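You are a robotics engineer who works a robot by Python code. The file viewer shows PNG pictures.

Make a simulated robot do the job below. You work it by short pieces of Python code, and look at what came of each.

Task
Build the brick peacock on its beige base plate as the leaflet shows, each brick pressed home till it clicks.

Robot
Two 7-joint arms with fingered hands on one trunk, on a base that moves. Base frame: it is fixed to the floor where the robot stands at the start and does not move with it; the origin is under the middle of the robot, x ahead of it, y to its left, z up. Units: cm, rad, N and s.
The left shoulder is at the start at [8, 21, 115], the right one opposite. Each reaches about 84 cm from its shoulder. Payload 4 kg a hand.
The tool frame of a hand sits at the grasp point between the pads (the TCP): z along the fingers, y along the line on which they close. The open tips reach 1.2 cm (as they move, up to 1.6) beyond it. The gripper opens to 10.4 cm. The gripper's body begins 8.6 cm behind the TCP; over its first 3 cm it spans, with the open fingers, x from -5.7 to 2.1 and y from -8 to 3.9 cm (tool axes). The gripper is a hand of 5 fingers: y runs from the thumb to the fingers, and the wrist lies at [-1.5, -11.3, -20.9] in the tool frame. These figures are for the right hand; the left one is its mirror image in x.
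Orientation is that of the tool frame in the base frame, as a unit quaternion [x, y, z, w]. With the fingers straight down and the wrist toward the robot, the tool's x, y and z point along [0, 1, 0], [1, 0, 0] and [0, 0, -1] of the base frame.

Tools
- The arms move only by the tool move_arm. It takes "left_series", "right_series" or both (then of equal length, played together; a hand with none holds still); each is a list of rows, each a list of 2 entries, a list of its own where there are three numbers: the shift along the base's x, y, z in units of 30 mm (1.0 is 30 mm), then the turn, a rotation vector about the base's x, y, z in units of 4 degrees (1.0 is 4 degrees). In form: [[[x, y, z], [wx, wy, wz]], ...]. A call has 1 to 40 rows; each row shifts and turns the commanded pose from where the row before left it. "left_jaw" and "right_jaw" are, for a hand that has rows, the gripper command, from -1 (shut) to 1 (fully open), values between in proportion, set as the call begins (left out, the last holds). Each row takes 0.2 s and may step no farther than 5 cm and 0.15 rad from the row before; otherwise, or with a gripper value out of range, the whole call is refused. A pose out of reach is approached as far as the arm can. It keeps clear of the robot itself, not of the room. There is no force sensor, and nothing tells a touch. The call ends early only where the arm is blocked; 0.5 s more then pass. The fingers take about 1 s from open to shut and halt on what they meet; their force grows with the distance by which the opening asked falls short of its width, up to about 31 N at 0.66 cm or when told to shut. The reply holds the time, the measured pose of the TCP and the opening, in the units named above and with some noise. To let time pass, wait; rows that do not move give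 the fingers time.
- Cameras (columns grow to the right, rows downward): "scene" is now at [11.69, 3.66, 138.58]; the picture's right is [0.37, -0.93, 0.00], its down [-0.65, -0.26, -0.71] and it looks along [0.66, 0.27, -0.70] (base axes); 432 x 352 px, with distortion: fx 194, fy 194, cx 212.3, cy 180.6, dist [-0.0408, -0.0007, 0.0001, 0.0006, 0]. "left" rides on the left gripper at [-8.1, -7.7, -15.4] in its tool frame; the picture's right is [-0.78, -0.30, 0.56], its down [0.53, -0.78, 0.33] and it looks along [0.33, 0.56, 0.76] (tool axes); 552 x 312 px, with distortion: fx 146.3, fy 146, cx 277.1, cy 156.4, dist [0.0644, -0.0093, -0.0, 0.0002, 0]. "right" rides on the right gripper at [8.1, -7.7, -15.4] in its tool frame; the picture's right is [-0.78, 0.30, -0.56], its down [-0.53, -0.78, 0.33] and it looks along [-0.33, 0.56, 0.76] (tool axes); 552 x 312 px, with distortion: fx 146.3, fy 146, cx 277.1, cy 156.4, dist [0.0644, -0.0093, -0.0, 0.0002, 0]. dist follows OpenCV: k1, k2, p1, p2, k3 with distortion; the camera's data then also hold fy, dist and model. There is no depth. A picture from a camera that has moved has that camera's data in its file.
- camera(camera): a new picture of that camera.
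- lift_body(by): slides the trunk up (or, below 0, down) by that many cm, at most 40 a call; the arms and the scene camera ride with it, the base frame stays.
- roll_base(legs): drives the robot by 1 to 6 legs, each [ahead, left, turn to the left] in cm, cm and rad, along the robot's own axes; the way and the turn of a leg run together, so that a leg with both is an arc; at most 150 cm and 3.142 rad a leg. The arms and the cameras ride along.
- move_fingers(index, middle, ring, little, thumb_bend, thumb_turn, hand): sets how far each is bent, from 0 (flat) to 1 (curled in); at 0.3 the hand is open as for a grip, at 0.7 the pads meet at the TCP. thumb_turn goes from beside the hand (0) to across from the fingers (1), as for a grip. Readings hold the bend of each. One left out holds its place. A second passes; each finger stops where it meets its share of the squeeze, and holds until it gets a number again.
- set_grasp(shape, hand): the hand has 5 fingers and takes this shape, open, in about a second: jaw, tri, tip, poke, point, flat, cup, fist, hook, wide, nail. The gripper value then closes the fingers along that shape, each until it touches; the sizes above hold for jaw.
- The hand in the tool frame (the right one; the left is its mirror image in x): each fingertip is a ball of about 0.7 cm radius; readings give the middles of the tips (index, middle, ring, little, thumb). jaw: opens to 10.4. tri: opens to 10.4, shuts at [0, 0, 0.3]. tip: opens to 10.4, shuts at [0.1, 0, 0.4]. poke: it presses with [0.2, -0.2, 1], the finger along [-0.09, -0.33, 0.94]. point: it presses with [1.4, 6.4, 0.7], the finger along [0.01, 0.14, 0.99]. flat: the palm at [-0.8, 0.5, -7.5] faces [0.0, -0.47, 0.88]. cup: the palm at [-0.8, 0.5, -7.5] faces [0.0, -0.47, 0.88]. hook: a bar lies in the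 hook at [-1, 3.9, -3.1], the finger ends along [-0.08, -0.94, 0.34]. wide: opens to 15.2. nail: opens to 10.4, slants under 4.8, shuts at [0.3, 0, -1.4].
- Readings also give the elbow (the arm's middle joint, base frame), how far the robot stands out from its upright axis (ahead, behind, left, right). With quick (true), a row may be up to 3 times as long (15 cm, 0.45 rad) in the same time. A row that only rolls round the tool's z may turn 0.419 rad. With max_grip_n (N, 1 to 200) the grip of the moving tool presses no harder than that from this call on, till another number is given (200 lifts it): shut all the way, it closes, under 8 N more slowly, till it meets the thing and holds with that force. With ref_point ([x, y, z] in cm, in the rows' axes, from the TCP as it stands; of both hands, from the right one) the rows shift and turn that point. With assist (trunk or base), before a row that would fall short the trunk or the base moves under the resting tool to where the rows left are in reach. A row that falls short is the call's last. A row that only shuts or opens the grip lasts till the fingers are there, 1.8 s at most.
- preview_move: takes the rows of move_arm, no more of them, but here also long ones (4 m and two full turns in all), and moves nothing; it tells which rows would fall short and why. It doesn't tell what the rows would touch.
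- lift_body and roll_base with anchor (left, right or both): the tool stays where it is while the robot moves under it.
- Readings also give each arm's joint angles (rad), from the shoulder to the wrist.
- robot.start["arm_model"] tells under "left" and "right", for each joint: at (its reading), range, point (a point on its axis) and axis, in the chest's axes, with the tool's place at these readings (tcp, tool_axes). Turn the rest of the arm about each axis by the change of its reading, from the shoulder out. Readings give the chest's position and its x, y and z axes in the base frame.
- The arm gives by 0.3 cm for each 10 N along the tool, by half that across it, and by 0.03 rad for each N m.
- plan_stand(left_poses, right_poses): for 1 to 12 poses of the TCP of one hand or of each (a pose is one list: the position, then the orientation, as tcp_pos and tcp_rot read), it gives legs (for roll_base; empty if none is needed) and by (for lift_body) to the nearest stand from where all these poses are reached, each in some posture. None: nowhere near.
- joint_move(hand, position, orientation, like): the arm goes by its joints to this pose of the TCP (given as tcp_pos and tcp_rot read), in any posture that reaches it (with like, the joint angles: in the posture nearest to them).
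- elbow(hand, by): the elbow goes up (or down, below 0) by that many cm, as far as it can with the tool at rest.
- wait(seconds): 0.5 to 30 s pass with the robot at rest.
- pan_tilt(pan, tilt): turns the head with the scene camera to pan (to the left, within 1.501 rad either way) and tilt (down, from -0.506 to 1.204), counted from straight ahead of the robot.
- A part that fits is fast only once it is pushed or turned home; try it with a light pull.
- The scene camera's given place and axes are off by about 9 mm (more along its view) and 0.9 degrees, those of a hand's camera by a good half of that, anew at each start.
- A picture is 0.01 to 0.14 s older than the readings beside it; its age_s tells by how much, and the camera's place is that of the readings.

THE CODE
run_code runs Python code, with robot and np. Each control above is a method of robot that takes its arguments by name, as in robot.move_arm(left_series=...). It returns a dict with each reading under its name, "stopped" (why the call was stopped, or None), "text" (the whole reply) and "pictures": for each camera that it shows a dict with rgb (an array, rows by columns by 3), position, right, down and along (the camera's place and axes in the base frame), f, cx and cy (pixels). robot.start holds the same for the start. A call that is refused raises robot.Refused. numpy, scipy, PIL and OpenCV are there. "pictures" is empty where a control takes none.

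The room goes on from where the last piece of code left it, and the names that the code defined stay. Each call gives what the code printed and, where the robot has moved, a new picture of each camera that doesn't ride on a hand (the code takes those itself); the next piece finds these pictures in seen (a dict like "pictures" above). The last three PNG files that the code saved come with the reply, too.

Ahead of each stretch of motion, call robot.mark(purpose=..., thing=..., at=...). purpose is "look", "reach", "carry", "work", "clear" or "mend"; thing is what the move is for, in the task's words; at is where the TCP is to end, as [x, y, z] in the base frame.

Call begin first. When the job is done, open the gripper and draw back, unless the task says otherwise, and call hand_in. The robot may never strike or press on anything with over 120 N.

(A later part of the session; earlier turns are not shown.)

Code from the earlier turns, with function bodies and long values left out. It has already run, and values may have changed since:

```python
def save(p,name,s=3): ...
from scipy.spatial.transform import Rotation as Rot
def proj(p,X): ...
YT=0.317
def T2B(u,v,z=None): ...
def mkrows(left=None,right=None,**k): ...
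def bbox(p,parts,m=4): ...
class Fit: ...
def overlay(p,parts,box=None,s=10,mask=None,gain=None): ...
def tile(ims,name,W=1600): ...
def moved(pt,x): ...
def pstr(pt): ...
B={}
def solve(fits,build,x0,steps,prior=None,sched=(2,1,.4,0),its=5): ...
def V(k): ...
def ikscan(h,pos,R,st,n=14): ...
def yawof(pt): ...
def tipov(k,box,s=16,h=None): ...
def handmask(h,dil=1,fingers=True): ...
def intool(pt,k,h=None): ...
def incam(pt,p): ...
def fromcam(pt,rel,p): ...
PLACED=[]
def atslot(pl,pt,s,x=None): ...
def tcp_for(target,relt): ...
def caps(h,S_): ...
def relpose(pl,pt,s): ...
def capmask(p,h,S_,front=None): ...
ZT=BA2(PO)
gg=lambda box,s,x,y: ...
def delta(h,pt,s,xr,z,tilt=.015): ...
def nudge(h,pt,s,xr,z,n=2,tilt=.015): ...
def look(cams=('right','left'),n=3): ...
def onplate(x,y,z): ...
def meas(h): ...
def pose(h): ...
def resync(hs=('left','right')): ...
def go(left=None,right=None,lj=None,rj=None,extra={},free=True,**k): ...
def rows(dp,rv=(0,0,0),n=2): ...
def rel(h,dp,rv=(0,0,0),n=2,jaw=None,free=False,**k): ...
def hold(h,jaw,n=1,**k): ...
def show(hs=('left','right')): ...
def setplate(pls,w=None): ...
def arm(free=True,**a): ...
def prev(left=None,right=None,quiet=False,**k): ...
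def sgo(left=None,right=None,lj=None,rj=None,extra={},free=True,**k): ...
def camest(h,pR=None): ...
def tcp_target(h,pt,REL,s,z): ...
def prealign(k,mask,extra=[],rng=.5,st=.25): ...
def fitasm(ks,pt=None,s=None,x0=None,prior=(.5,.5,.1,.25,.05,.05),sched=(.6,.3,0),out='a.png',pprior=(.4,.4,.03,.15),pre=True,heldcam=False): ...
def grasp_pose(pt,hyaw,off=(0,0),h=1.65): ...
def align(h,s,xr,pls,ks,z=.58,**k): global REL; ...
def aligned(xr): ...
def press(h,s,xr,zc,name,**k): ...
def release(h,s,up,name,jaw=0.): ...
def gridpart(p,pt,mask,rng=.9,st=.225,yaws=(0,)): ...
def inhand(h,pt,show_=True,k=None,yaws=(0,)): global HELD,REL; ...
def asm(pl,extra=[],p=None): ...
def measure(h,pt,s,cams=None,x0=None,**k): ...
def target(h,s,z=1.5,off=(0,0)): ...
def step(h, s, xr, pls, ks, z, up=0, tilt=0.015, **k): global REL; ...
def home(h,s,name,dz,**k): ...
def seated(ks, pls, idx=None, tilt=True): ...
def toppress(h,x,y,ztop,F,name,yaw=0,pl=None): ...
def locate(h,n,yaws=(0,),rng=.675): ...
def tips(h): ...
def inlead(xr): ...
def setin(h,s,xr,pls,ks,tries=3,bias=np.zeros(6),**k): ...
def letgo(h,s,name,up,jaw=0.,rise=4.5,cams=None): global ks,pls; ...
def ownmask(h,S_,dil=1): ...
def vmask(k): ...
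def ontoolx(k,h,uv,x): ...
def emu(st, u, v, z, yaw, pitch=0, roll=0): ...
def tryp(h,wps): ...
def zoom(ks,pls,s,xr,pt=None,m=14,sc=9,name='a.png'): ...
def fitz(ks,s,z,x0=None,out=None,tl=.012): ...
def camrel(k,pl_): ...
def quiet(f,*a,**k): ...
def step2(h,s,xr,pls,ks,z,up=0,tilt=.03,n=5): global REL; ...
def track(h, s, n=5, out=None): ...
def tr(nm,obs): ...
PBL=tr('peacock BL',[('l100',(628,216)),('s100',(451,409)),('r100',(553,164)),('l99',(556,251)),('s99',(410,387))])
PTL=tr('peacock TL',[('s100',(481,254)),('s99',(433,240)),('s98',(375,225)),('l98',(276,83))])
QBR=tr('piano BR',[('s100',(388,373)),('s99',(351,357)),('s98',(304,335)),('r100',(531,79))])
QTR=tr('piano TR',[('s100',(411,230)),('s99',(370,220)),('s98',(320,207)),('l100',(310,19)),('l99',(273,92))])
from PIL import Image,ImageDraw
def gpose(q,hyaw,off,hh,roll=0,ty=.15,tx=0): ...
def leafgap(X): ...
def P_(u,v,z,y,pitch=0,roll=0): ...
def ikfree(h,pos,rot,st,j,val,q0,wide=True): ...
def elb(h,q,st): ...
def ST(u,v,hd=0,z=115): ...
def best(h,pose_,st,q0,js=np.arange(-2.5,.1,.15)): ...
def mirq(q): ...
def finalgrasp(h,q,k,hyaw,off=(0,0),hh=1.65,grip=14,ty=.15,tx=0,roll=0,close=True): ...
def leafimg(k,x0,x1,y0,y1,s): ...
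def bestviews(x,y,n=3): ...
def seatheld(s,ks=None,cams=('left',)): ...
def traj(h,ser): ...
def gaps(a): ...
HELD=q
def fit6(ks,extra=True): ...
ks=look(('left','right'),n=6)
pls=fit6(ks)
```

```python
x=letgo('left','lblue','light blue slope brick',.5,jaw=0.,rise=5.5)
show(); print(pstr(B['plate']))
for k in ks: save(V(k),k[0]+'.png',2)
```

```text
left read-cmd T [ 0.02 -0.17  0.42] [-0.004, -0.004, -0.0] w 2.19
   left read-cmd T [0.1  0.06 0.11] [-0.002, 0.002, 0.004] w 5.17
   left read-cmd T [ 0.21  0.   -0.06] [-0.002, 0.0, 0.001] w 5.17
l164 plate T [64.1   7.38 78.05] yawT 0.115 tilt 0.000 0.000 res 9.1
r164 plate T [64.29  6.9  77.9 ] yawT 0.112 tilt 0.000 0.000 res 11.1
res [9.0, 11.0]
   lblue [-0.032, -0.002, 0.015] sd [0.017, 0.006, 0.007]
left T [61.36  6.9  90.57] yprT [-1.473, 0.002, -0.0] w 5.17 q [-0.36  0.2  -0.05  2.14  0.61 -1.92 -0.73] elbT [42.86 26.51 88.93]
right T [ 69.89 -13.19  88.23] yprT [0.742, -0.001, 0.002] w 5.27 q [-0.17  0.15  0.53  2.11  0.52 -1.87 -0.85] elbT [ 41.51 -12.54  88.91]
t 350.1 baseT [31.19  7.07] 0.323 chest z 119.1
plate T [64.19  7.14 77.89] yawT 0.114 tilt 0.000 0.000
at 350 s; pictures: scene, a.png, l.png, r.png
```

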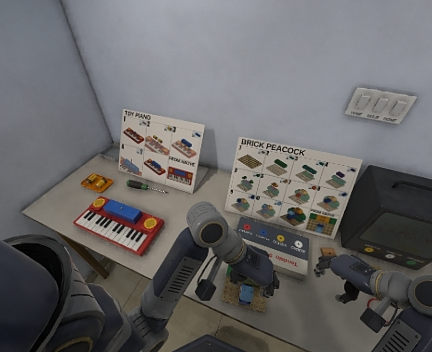

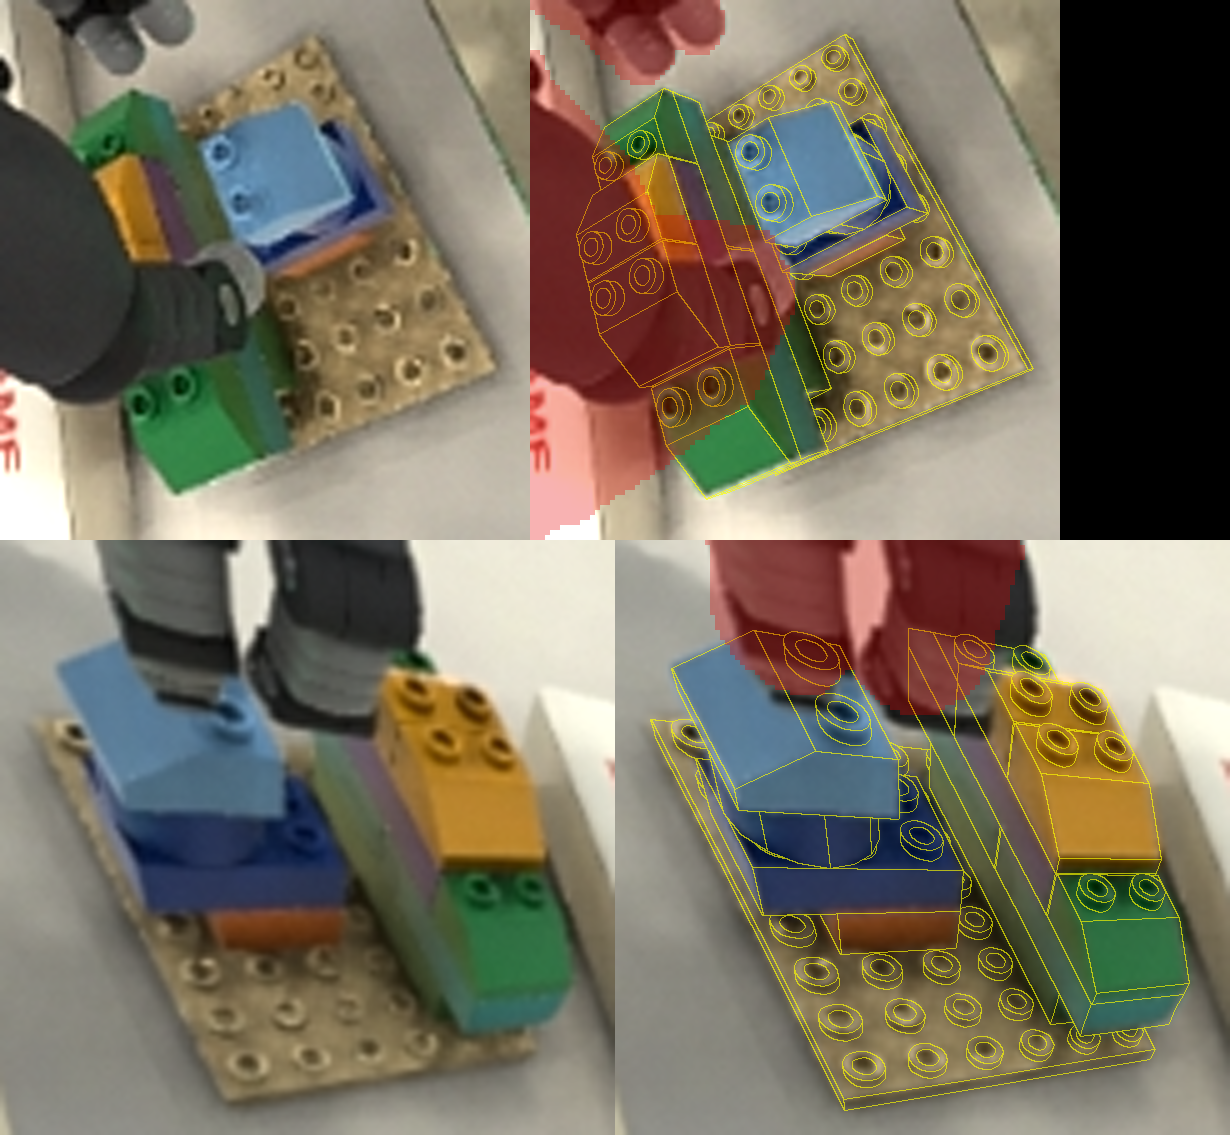

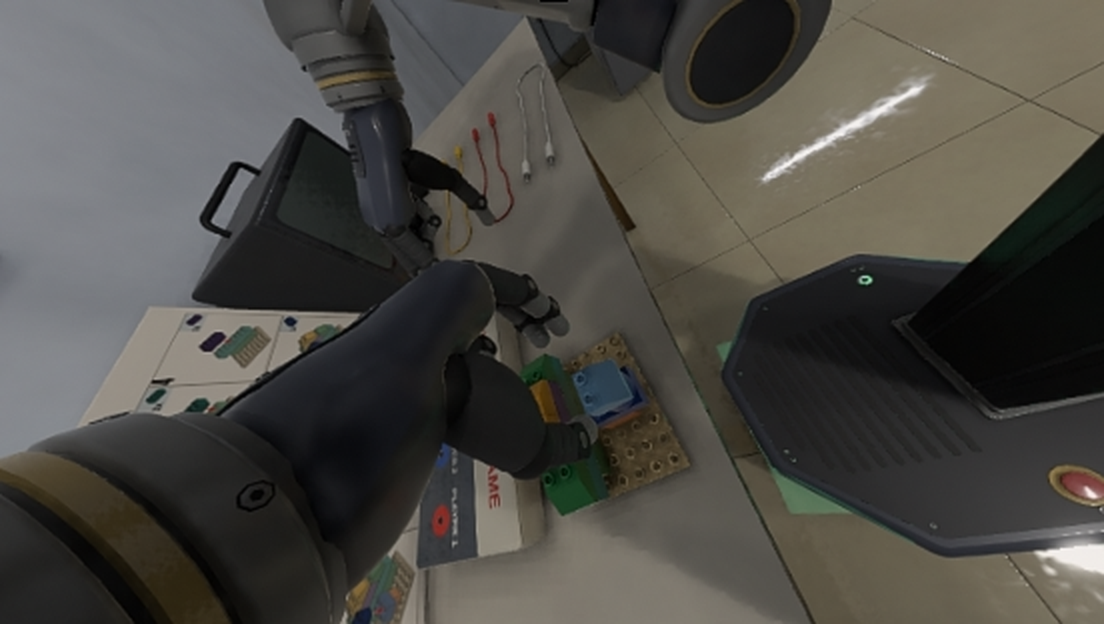

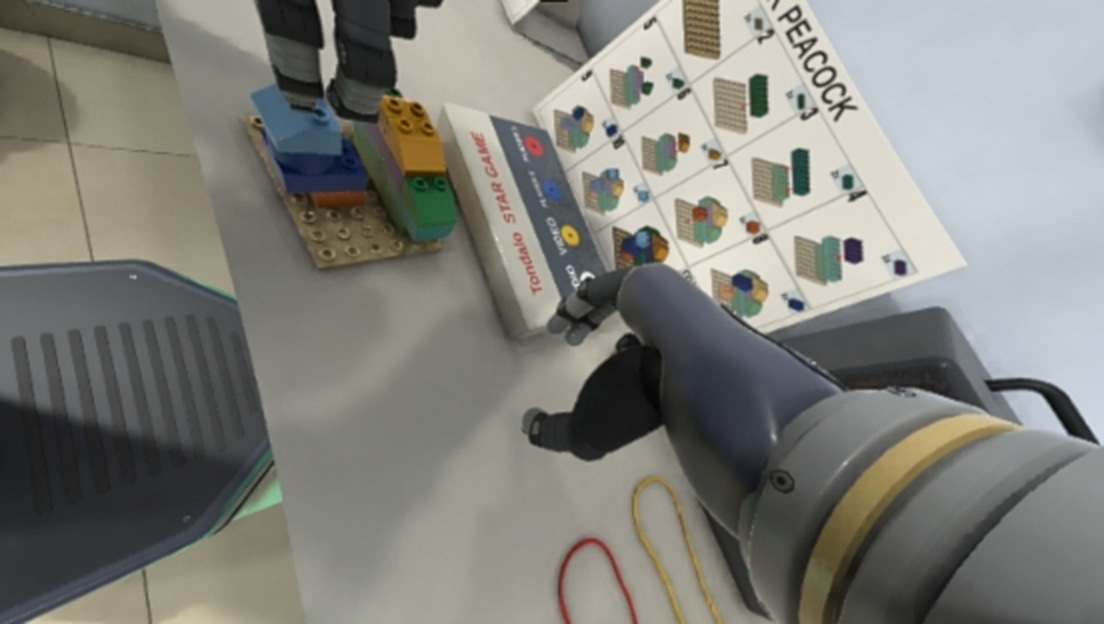

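```python
resync()
Lw=[P_(62,16,92,-1.3),P_(67,26,89.5,-.85)]
robot.mark(purpose='clear',thing='brick peacock',at=list(Lw[-1][0]))
a=mkrows(Lw,None,rnd=3.); a['right_series']=[[[0,0,0],[0,0,0]]]*len(a['left_series'])
t=robot.preview_move(**a)['text']; print(t[:100]); assert 'every row is in reach' in t
arm(True,**a,left_jaw=1.,right_jaw=1.); show()
ks=look(('left','right'),n=10); _,pls=fitasm(ks); setplate(pls)
for i in range(0,len(PLACED),3): seated(ks,pls,list(range(i,min(i+3,len(PLACED)))))
```

```text
every row is in reach
left fingertips at the last pose, as now bent (base frame): [[57.9, 43.0, 89.1
   left read-cmd T [-0.39 -0.06 -0.02] [-0.0, 0.002, 0.0] w 10.2
   right read-cmd T [-0.16  0.11 -0.06] [0.0, 0.0, 0.0] w 9.71
left T [66.61 25.94 89.48] yprT [-0.85, -0.001, -0.002] w 10.2 q [ 0.65  0.12 -0.32  2.19  0.68 -1.93 -0.82] elbT [40.17 29.39 89.19]
right T [ 69.72 -13.09  88.17] yprT [0.742, -0.001, 0.002] w 9.71 q [-0.17  0.15  0.53  2.11  0.52 -1.87 -0.85] elbT [ 41.84 -12.65  89.06]
t 353.1 baseT [31.19  7.07] 0.323 chest z 119.06
l165 plate T [64.11  7.28 77.76] yawT 0.109 tilt 0.000 0.000 res 9.2
r165 plate T [64.21  6.94 77.9 ] yawT 0.112 tilt 0.000 0.000 res 10.0
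res [8.7, 9.6]
   g26 [-0.946, -0.015, -0.136] sd [0.03, 0.01, 0.011]
   tealL [0.028, 0.046, 0.022] sd [0.07, 0.027, 0.022]
   tealR [0.045, -0.013, -0.013] sd [0.067, 0.019, 0.018]
res [8.9, 9.8]
   pur [-0.052, -0.009, -0.019] sd [0.08, 0.022, 0.018]
   gsRight [0.005, -0.013, -0.014] sd [0.018, 0.007, 0.008]
   gsLeft [0.009, 0.023, -0.003] sd [0.02, 0.007, 0.006]
res [9.1, 9.8]
   yelRight [0.021, 0.007, -0.002] sd [0.01, 0.004, 0.004]
   yelLeft [0.069, 0.02, -0.007] sd [0.01, 0.003, 0.004]
   orange [-0.022, -0.054, 0.034] sd [0.036, 0.015, 0.02]
res [9.0, 9.8]
   blue [0.055, -0.016, -0.002] sd [0.014, 0.006, 0.004]
   round [0.16, -0.007, -0.045] sd [0.041, 0.024, 0.01]
   lblue [-0.014, -0.012, 0.01] sd [0.009, 0.004, 0.003]
at 360 s; pictures: scene, a.png
```

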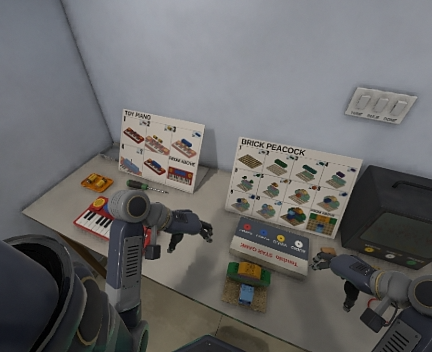

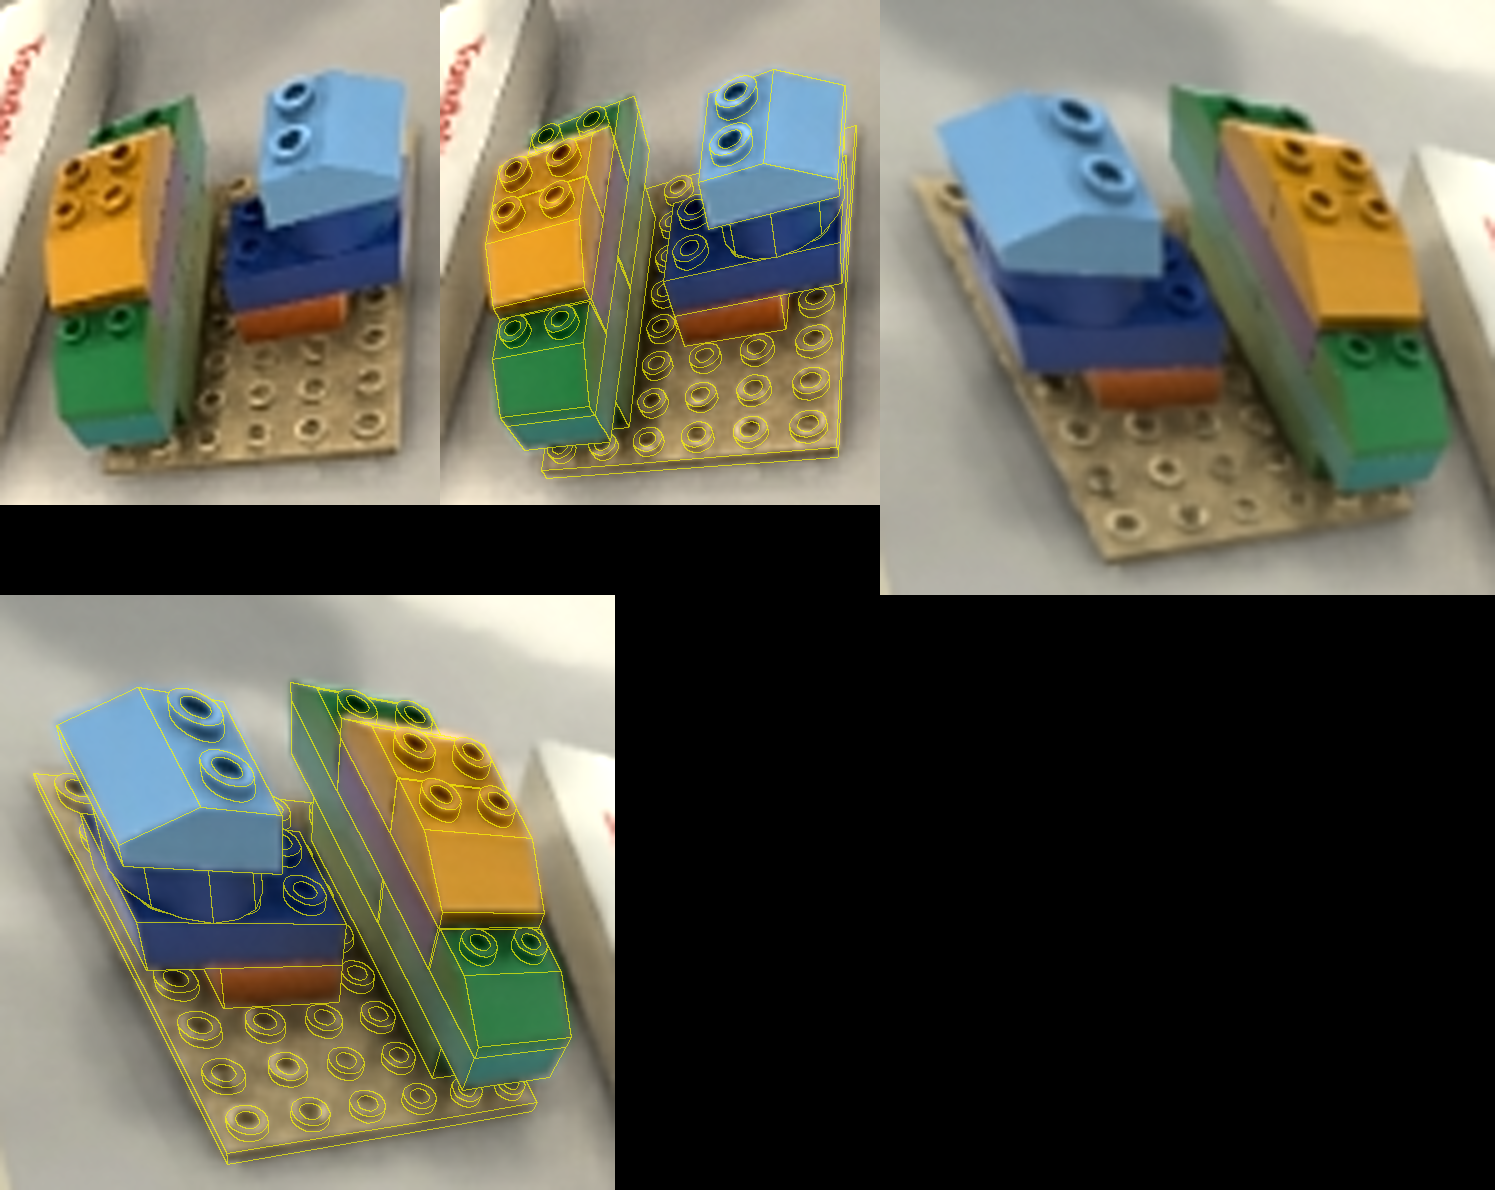

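```python
ALL=list(PLACED); names=[s for _,s in ALL]; print(names); KEND=ks
iy=[names.index(n) for n in('gsRight','gsLeft','yelRight','yelLeft')]
PL0=dict(B['plate'])
for kk,upto,(u,v,y) in [(['l111','r111'],'yelLeft',(64.21,6.77,.084)),(['l122','r122'],'orange',(64.28,7.19,.092)),(['r132','l132'],'blue',(63.99,7.36,.1)),(['l147','r147'],'round',(64.13,7.13,.107))]:
    PLACED[:]=ALL[:names.index(upto)+1]; B['plate']['pos']=T2B(u,v,ZT); B['plate']['R']=Rot.from_euler('z',YT+y)
    _,p_=quiet(fitasm,kk,out=None); print(kk); seated(kk,p_,iy)
PLACED[:]=ALL; B['plate']=PL0
ims=[]
for k in ('l122','r132','l111','l165'):
    p=V(k); q=atslot(PL0,ALL[iy[3]][0],'yelLeft'); q2=atslot(PL0,ALL[iy[2]][0],'yelRight'); ims.append(overlay(p,[q],bbox(p,[q,q2],12),s=7)[0])
tile(ims,'a.png',1500)
```

```text
['g26', 'tealL', 'tealR', 'pur', 'gsRight', 'gsLeft', 'yelRight', 'yelLeft', 'orange', 'blue', 'round', 'lblue']
['l111', 'r111']
res [9.3, 10.8]
   gsRight [0.008, 0.002, -0.009] sd [0.03, 0.008, 0.008]
   gsLeft [-0.014, 0.017, 0.002] sd [0.034, 0.013, 0.009]
   yelRight [0.001, 0.006, 0.003] sd [0.024, 0.008, 0.008]
   yelLeft [0.018, 0.017, -0.006] sd [0.016, 0.005, 0.006]
['l122', 'r122']
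res [10.7, 15.1]
   gsRight [-0.019, -0.0, -0.008] sd [0.027, 0.008, 0.005]
   gsLeft [0.019, 0.012, 0.004] sd [0.029, 0.01, 0.008]
   yelRight [-0.017, 0.006, 0.001] sd [0.021, 0.007, 0.004]
   yelLeft [0.05, 0.021, 0.005] sd [0.018, 0.004, 0.005]
['r132', 'l132']
res [11.2, 9.1]
   gsRight [0.003, -0.016, -0.006] sd [0.026, 0.011, 0.006]
   gsLeft [0.059, -0.001, -0.006] sd [0.016, 0.006, 0.004]
   yelRight [0.09, -0.019, -0.004] sd [0.017, 0.005, 0.004]
   yelLeft [0.05, -0.0, -0.002] sd [0.016, 0.007, 0.004]
['l147', 'r147']
res [8.8, 11.3]
   gsRight [0.028, -0.011, -0.009] sd [0.04, 0.014, 0.013]
   gsLeft [0.134, -0.018, 0.005] sd [0.205, 0.041, 0.036]
   yelRight [0.04, 0.001, -0.015] sd [0.022, 0.011, 0.008]
   yelLeft [-0.079, -0.02, 0.028] sd [0.053, 0.021, 0.015]
at 360 s; pictures: a.png
```

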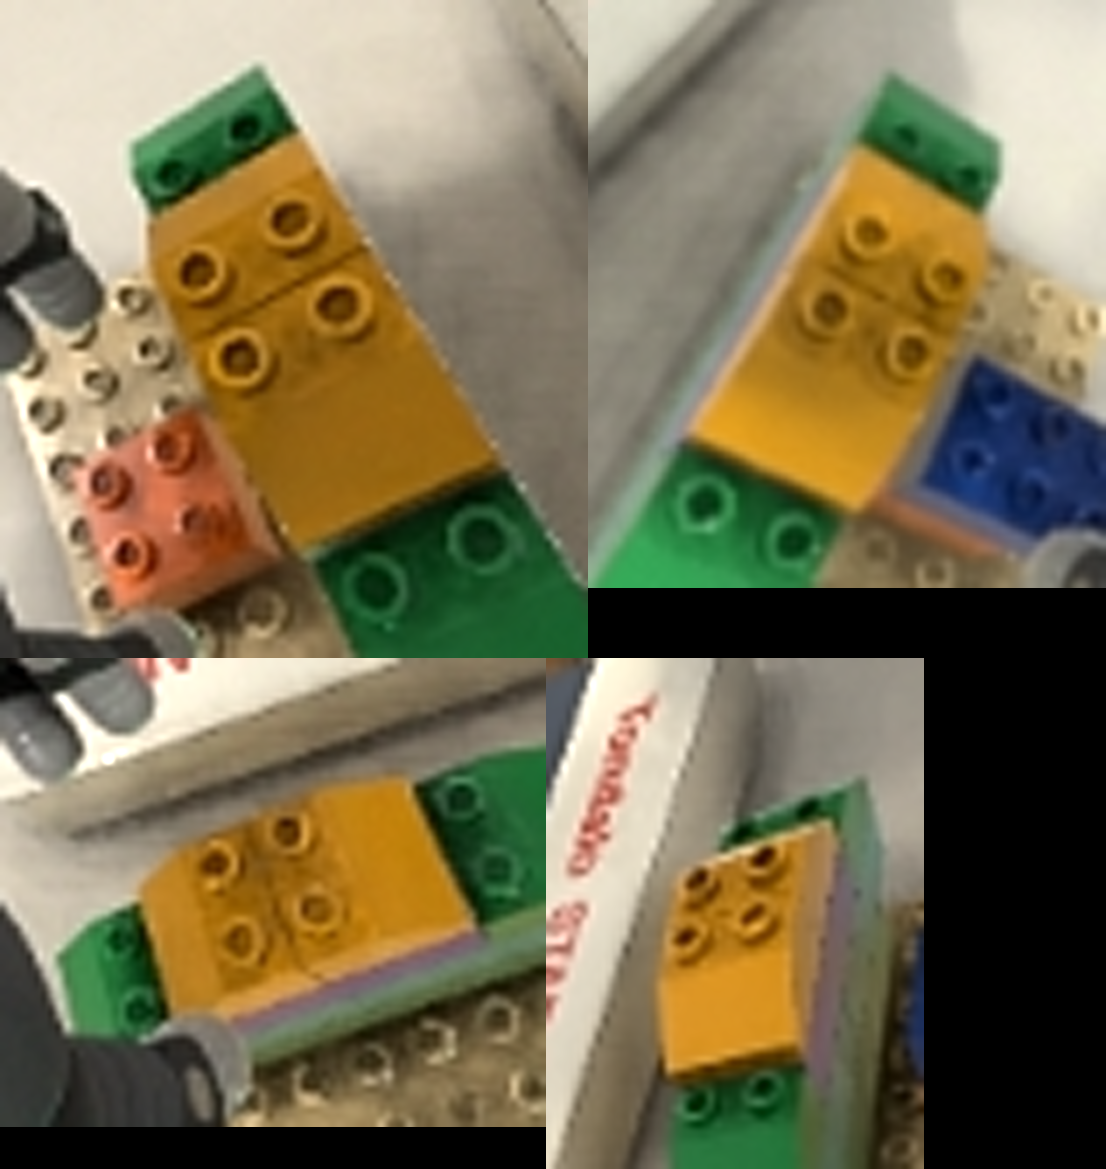

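```python
k=look(('scene',),n=8)[0]; p=V(k)
im=Image.fromarray(np.clip(p['rgb']*1.4,0,255).astype(np.uint8)).resize((432*3,352*3),Image.BICUBIC); d=ImageDraw.Draw(im)
for X in [PBL,PTL,QBR,QTR,T2B(76.43,73.77,80.2),T2B(61.77,74.28,79.81),T2B(90.24,49.05,78.42),T2B(73.2,15.5,82),T2B(73.2,-9.3,82)]:
    x_,y_=(np.ravel(proj(p,X))+.5)*3; d.ellipse([x_-4,y_-4,x_+4,y_+4],outline=(255,0,255))
im.save('b.png'); print(pstr(B['plate']))
```

```text
plate T [64.16  7.11 77.89] yawT 0.110 tilt 0.000 0.000
at 365 s; pictures: b.png
```

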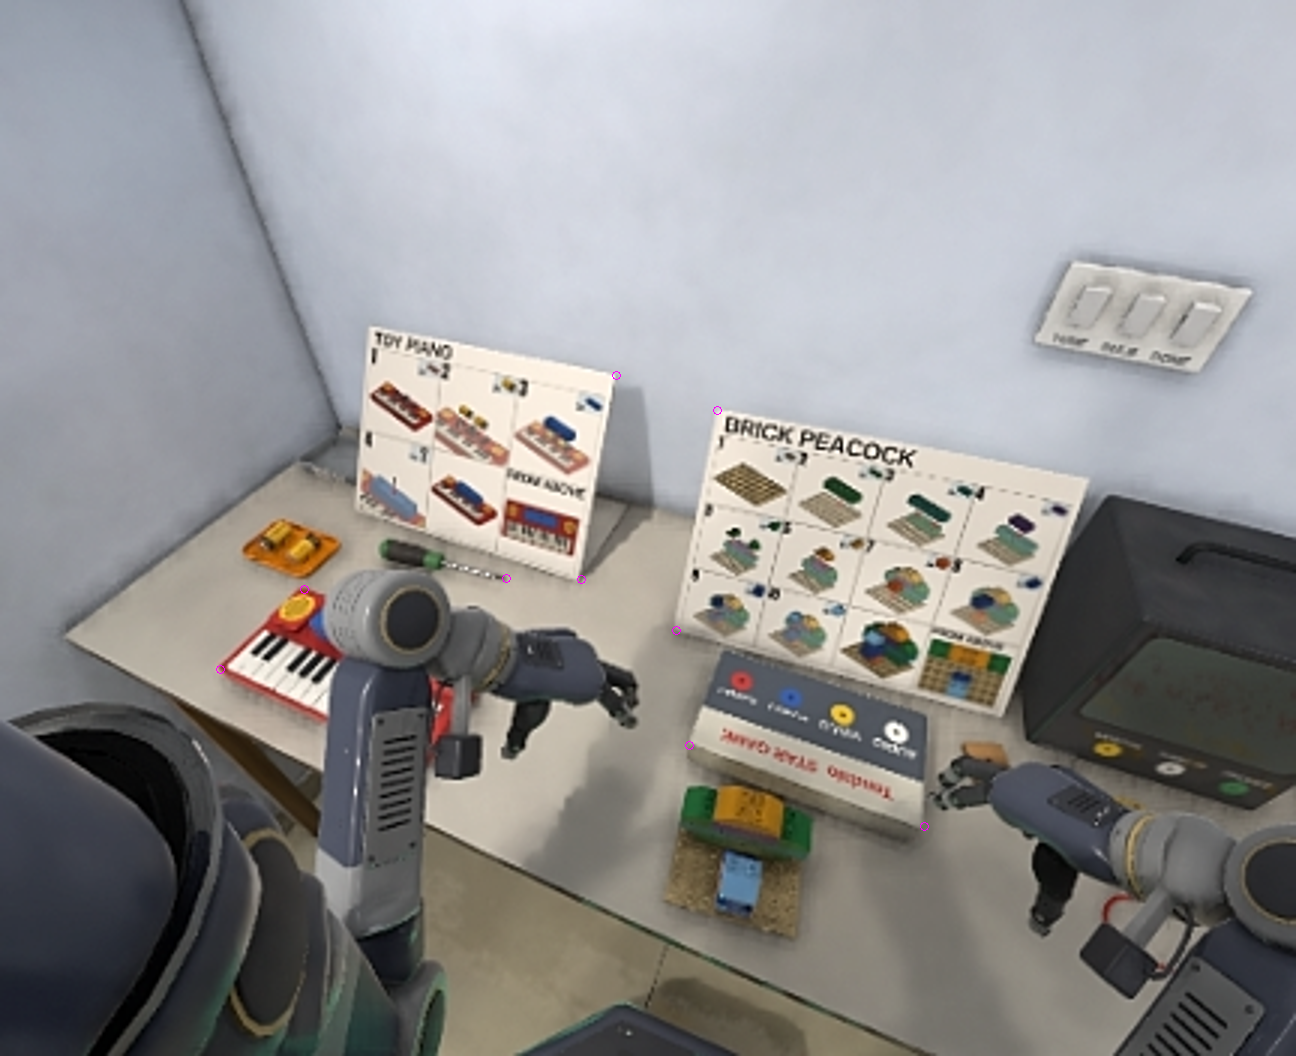

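Request:
hand_in()

```text
Handed in.
```

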